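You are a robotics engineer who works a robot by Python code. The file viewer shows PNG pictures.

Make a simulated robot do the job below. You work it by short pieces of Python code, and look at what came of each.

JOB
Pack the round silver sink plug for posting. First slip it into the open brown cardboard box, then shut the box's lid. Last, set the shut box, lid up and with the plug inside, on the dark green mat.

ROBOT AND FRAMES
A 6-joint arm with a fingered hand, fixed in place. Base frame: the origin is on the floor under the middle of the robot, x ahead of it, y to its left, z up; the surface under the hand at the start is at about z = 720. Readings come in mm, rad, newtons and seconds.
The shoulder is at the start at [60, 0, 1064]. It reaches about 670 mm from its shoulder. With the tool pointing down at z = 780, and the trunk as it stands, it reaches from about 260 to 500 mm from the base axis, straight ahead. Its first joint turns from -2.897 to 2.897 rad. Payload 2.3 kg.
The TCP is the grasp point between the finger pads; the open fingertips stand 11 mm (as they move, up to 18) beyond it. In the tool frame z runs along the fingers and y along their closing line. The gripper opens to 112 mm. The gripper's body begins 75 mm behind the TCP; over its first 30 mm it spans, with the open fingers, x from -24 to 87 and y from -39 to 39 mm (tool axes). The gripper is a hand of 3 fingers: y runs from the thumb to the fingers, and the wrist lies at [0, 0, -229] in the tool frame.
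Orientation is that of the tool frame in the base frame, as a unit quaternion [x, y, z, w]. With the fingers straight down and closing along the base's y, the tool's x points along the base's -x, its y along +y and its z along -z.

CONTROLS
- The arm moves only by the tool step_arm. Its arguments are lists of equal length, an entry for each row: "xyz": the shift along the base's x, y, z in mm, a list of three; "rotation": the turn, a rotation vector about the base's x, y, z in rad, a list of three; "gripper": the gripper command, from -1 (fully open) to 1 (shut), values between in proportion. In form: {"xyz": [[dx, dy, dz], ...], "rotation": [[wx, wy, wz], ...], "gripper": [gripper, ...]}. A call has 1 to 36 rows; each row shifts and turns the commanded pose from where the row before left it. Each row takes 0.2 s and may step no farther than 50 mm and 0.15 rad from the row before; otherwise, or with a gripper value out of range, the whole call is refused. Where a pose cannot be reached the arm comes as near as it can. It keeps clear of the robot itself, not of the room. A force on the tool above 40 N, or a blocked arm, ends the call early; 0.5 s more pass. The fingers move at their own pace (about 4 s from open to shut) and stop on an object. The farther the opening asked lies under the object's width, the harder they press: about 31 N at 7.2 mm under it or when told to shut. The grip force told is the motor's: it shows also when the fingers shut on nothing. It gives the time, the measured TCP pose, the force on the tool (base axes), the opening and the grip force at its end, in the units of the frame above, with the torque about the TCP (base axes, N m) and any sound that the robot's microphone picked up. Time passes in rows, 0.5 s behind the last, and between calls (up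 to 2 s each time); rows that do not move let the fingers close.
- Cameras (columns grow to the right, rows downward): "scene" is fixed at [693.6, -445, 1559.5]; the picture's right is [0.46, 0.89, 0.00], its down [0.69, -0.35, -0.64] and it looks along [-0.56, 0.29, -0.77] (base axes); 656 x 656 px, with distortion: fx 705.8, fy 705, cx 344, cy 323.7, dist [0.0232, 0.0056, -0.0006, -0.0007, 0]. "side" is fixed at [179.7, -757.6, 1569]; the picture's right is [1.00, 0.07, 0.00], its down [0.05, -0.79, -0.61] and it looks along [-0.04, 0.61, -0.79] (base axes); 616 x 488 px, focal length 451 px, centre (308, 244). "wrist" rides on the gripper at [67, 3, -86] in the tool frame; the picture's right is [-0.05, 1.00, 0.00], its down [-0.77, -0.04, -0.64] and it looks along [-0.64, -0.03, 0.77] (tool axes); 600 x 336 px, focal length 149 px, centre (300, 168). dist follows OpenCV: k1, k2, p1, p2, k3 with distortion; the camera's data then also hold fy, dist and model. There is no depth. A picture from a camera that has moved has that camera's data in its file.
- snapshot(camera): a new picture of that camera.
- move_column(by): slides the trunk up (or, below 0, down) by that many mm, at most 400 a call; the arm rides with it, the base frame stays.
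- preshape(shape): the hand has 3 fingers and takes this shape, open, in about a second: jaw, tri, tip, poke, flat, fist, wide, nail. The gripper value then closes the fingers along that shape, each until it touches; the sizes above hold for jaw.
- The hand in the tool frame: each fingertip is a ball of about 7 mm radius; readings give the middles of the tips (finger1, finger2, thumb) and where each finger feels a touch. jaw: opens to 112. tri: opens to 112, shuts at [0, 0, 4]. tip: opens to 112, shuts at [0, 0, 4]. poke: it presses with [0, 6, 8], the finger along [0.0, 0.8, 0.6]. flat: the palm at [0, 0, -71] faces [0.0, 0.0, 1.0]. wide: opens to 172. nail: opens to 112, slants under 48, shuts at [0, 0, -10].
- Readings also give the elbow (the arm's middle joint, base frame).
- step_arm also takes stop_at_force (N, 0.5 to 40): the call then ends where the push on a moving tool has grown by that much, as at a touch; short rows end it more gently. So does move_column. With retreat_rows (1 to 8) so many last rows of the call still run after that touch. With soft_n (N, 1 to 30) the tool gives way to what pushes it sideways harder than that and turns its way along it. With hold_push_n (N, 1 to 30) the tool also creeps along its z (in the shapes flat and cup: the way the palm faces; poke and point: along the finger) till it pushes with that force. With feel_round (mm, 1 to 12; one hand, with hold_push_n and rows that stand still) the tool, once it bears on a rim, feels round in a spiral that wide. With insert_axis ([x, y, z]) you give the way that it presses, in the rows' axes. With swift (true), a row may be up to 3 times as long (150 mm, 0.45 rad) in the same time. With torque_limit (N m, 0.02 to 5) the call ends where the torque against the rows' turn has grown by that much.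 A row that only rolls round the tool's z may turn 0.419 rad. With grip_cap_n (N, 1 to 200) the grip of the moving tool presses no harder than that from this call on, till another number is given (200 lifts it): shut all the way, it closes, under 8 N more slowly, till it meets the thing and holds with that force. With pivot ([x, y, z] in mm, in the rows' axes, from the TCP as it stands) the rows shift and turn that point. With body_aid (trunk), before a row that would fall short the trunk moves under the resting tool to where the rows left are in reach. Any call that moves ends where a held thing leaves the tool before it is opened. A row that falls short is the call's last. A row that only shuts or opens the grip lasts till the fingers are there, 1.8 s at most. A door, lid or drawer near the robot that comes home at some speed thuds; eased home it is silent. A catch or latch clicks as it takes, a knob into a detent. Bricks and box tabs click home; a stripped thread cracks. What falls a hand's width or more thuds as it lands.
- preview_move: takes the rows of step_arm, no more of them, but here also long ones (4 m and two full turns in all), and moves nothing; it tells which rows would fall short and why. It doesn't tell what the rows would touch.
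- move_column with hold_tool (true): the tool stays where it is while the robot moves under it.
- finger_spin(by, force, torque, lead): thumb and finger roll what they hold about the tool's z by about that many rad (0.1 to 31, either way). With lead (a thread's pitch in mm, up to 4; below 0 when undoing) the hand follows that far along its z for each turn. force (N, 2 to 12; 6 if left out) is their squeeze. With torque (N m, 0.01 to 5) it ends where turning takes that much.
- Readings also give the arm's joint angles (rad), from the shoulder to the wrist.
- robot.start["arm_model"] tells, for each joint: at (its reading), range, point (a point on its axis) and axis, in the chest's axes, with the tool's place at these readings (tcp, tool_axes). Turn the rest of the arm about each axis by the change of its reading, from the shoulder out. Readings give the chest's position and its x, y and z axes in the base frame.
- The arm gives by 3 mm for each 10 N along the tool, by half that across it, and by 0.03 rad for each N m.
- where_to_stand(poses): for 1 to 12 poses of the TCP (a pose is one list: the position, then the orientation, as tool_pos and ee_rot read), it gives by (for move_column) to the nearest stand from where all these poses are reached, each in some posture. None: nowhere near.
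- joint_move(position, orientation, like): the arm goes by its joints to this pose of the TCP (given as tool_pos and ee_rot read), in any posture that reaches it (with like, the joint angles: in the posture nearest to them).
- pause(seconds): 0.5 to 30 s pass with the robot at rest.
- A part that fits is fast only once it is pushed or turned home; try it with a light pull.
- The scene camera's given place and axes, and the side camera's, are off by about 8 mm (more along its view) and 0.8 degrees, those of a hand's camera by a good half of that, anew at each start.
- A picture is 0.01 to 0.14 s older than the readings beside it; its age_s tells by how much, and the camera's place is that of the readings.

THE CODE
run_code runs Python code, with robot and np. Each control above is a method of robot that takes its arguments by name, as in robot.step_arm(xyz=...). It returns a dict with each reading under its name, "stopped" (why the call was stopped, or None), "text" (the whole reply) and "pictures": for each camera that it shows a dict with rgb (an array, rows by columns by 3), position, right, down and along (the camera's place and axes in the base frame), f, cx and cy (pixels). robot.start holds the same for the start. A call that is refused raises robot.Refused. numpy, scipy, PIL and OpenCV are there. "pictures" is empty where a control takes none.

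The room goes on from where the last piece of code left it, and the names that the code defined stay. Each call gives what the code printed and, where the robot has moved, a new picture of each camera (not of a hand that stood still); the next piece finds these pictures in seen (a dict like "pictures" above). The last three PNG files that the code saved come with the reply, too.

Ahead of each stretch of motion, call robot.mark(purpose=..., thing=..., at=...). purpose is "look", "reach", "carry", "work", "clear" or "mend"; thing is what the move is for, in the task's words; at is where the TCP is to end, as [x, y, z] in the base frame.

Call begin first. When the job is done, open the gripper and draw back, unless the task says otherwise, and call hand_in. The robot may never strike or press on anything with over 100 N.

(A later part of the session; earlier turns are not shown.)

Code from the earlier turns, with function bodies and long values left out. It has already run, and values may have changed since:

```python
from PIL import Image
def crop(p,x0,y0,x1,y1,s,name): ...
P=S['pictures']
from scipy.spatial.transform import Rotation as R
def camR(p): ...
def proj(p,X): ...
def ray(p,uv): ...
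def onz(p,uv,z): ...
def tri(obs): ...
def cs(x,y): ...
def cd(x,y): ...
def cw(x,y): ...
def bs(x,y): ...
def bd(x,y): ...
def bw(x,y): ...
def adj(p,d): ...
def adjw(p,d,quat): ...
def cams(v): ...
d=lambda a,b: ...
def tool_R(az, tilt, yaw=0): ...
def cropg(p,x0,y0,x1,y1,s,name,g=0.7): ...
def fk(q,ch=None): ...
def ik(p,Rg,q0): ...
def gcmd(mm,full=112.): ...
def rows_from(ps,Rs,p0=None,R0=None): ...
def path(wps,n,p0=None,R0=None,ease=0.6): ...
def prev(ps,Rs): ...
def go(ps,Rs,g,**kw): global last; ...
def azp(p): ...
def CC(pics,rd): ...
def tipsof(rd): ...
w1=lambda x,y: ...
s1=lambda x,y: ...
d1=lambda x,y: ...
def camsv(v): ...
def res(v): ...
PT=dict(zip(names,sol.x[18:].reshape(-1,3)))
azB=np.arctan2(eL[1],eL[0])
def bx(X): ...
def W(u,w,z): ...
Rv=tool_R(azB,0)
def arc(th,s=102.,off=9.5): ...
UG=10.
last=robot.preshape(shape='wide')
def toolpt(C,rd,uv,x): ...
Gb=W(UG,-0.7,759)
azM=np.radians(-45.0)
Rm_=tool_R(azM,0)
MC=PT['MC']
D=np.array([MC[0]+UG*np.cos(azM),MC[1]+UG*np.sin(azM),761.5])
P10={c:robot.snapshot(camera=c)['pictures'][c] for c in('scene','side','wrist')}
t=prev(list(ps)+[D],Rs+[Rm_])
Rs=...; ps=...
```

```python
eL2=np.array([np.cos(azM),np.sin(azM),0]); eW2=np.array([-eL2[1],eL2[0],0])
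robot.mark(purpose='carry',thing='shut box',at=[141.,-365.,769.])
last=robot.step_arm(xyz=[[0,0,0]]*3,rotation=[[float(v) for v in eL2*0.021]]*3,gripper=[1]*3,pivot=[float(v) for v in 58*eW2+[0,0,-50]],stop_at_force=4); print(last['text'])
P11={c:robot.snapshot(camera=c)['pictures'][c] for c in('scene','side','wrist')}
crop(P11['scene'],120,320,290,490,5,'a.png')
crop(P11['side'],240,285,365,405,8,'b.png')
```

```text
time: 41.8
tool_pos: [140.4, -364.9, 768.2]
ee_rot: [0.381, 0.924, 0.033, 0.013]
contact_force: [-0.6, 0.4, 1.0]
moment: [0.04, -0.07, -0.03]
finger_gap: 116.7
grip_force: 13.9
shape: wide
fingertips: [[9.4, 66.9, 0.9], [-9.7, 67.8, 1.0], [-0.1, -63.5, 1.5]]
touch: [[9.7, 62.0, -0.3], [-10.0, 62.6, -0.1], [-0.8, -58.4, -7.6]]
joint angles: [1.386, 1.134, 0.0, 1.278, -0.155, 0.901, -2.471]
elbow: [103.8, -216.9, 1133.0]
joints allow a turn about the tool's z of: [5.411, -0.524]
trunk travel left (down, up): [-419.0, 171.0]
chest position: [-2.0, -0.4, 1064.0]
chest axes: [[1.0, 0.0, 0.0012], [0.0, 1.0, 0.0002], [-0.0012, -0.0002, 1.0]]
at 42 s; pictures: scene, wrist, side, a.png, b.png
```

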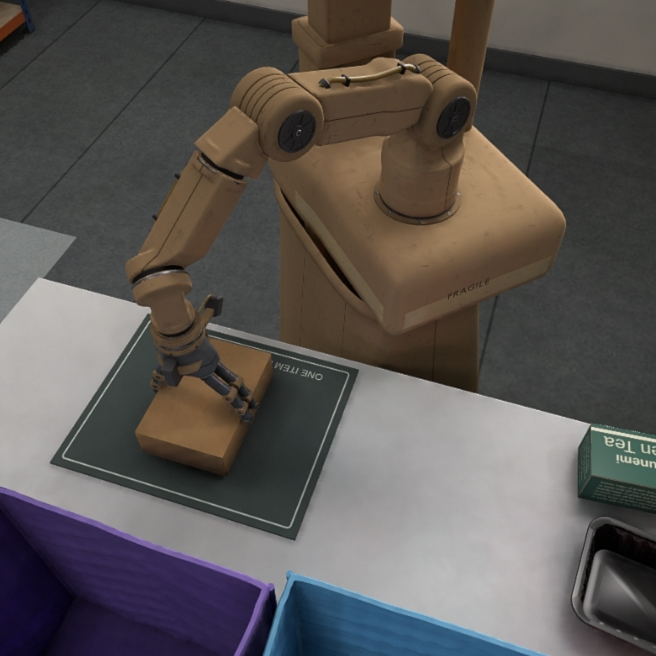

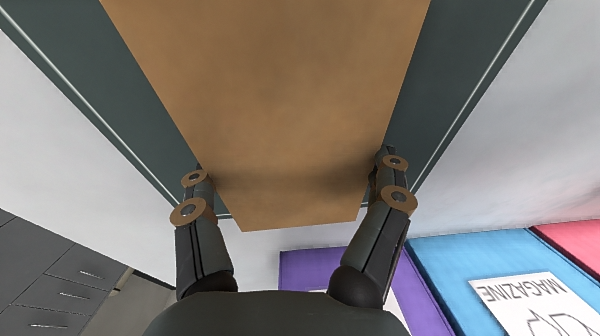

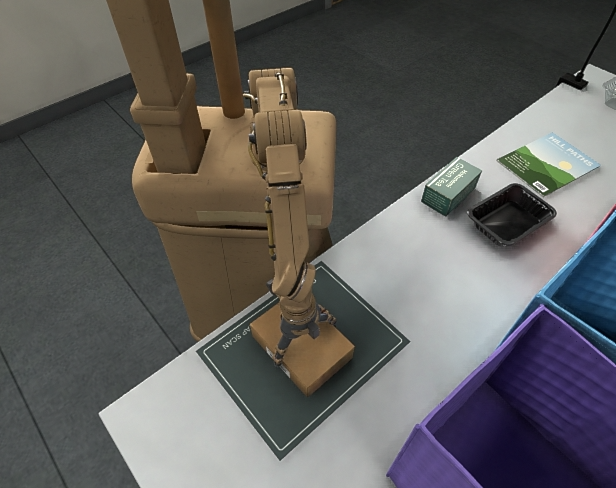

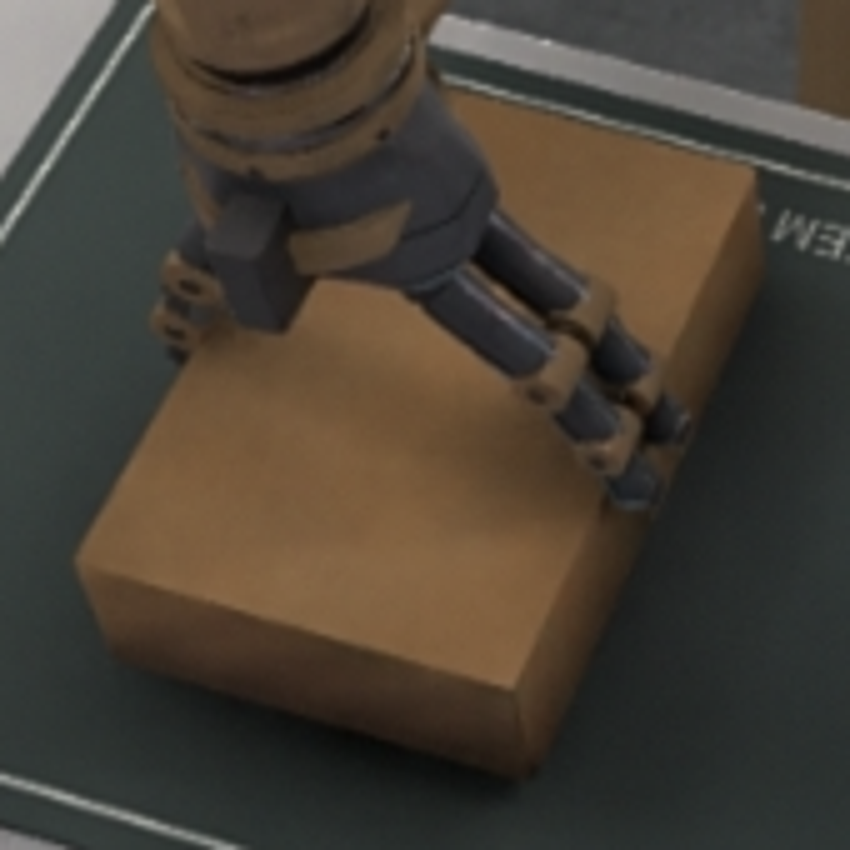

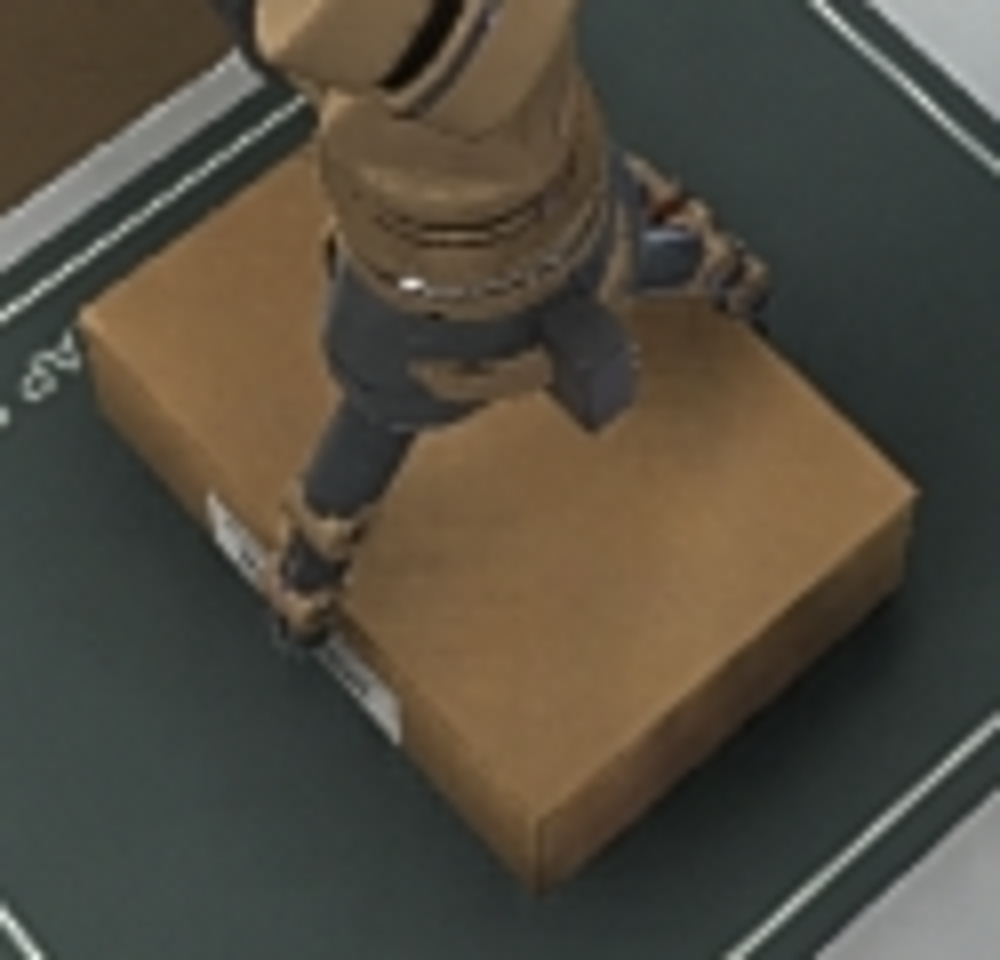

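```python
top=np.array([138.,-345.,900.])
robot.mark(purpose='clear',thing='shut box',at=[float(v) for v in top])
p0=np.array(last['tool_pos']); R0=R.from_quat(last['ee_rot'])
ps,Rs=path([(p0+[0,0,35],R0),(top,Rm_)],8,ease=0.7)
print(prev(ps,Rs))
go([p0]+list(ps),[R0]+Rs,gcmd(146,172))
P12={c:robot.snapshot(camera=c)['pictures'][c] for c in('scene','side','wrist')}; L12=last
crop(P12['scene'],120,320,290,490,5,'a.png')
crop(P12['side'],240,285,365,405,8,'b.png')
df=np.abs(P12['side']['rgb'].astype(int)-P['side']['rgb']).max(2); Image.fromarray(np.clip(df*3,0,255).astype(np.uint8)).save('c.png')
```

```text
every row is in reach
fingertips at the last pose, as now bent (base frame): [[179.0, -291.0, 898.0], [193.0, -305.0, 898.0], [94.0, -390.0, 897.0]]
time: 45.1
tool_pos: [139.9, -345.3, 899.9]
ee_rot: [0.386, 0.922, -0.004, 0.002]
contact_force: [0.3, -0.9, 0.3]
moment: [0.02, 0.0, 0.01]
finger_gap: 147.0
grip_force: 0.0
shape: wide
fingertips: [[10.5, 80.2, -6.8], [-10.6, 80.0, -5.9], [-0.5, -81.2, -7.0]]
joint angles: [1.342, 0.656, 0.0, 1.538, -0.298, 1.1, -2.417]
elbow: [98.6, -158.8, 1228.8]
joints allow a turn about the tool's z of: [5.411, -0.524]
trunk travel left (down, up): [-419.0, 171.0]
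chest position: [-1.8, -0.1, 1064.0]
chest axes: [[1.0, 0.0, 0.001], [0.0, 1.0, -0.0001], [-0.001, 0.0001, 1.0]]
at 45 s; pictures: scene, wrist, side, a.png, b.png, c.png
```

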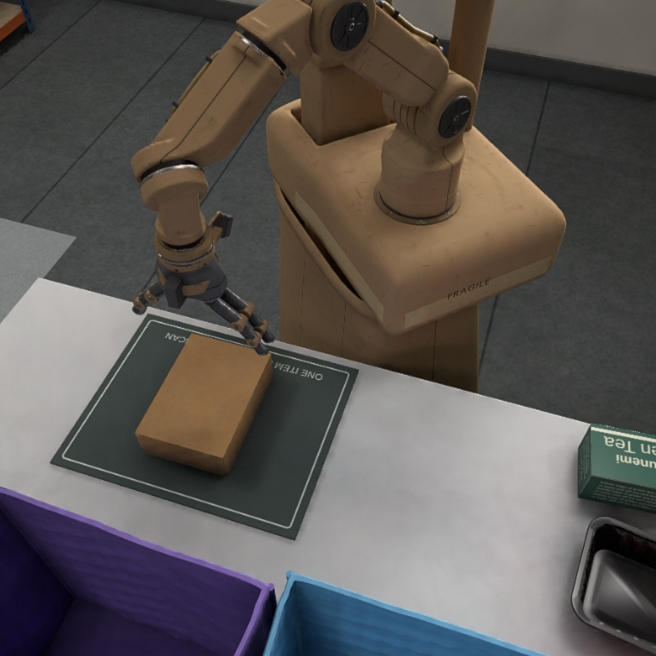

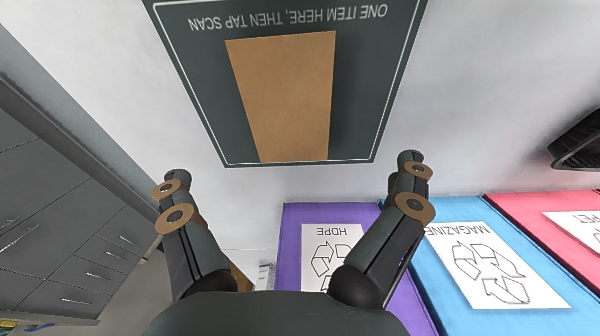

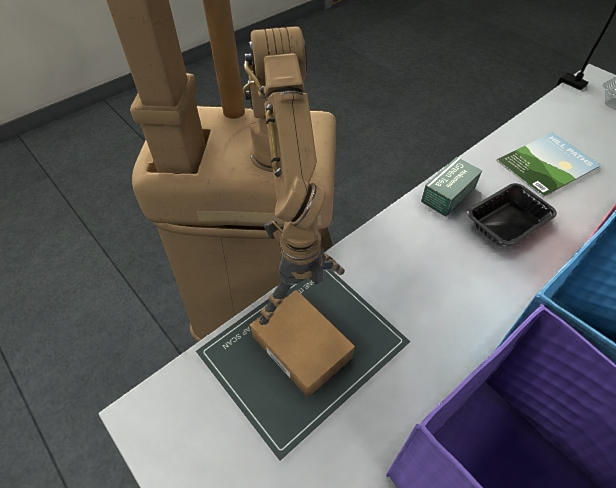

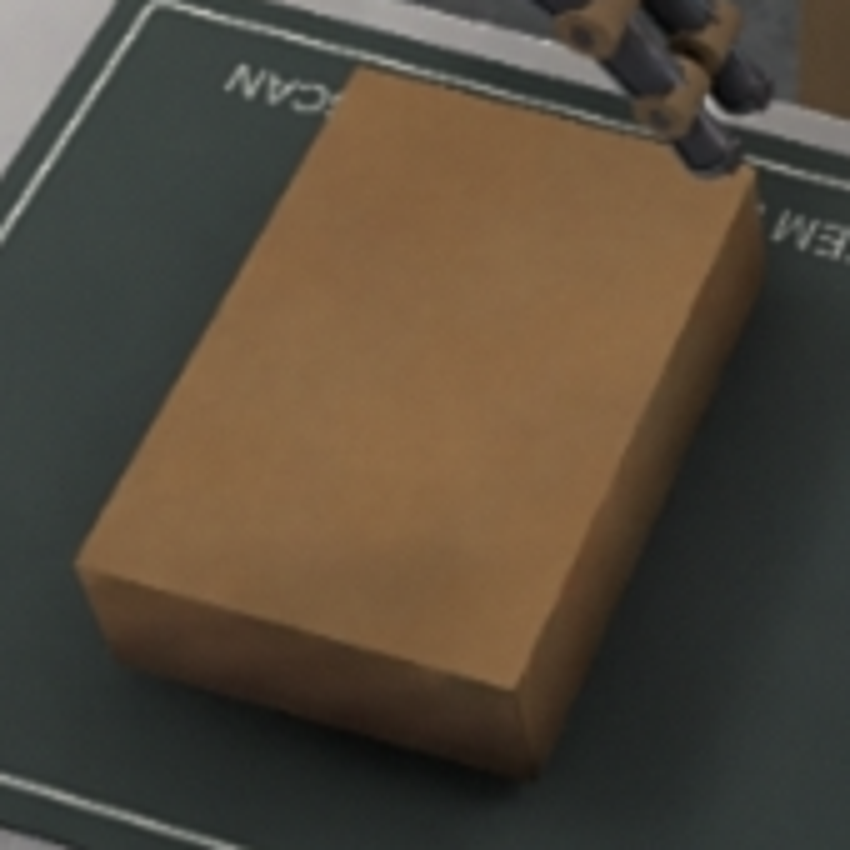

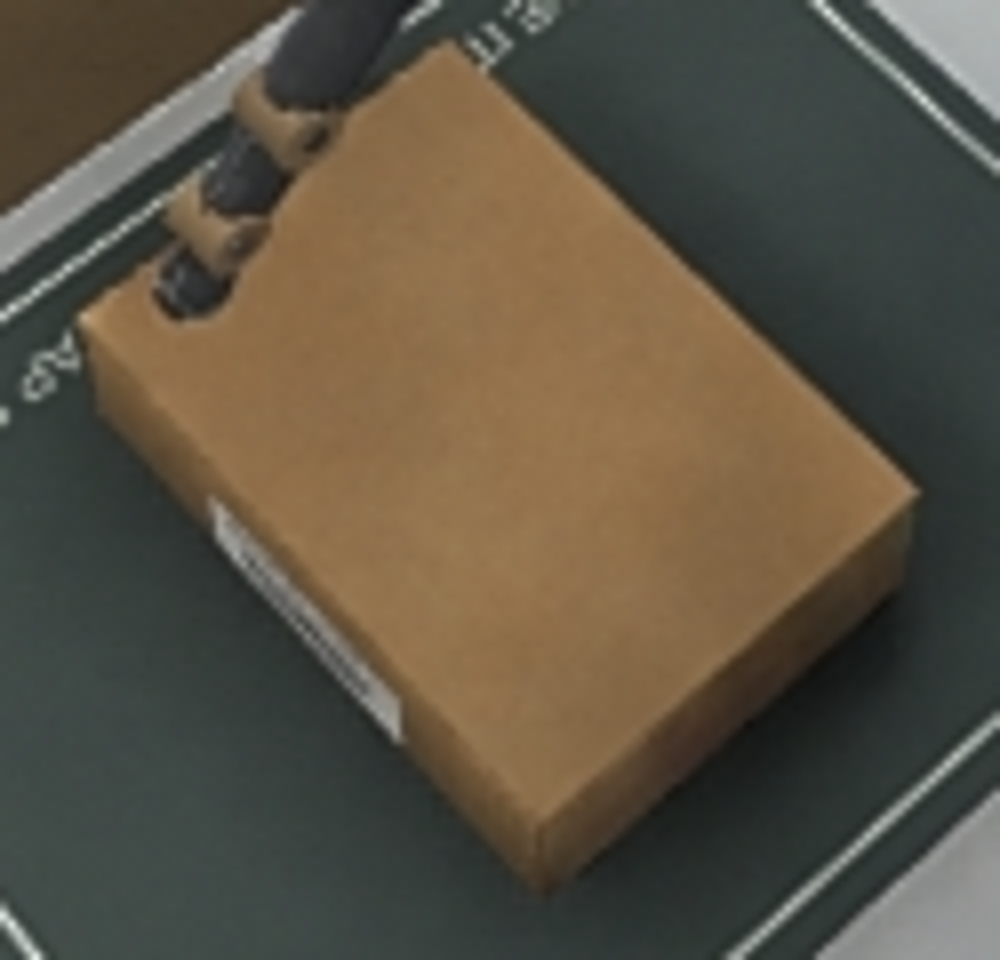

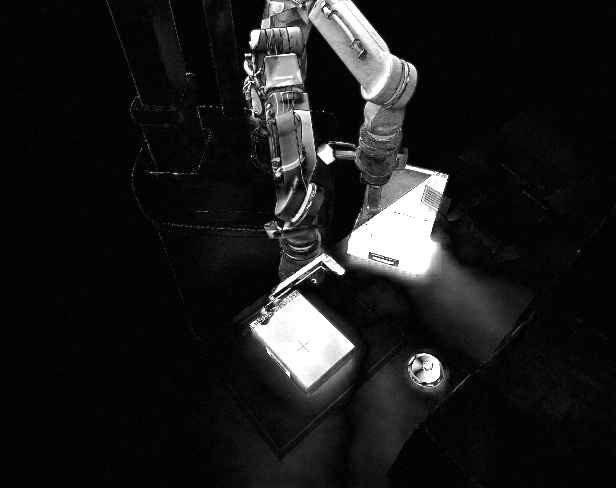

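Request:
hand_in()

```text
Handed in.
```

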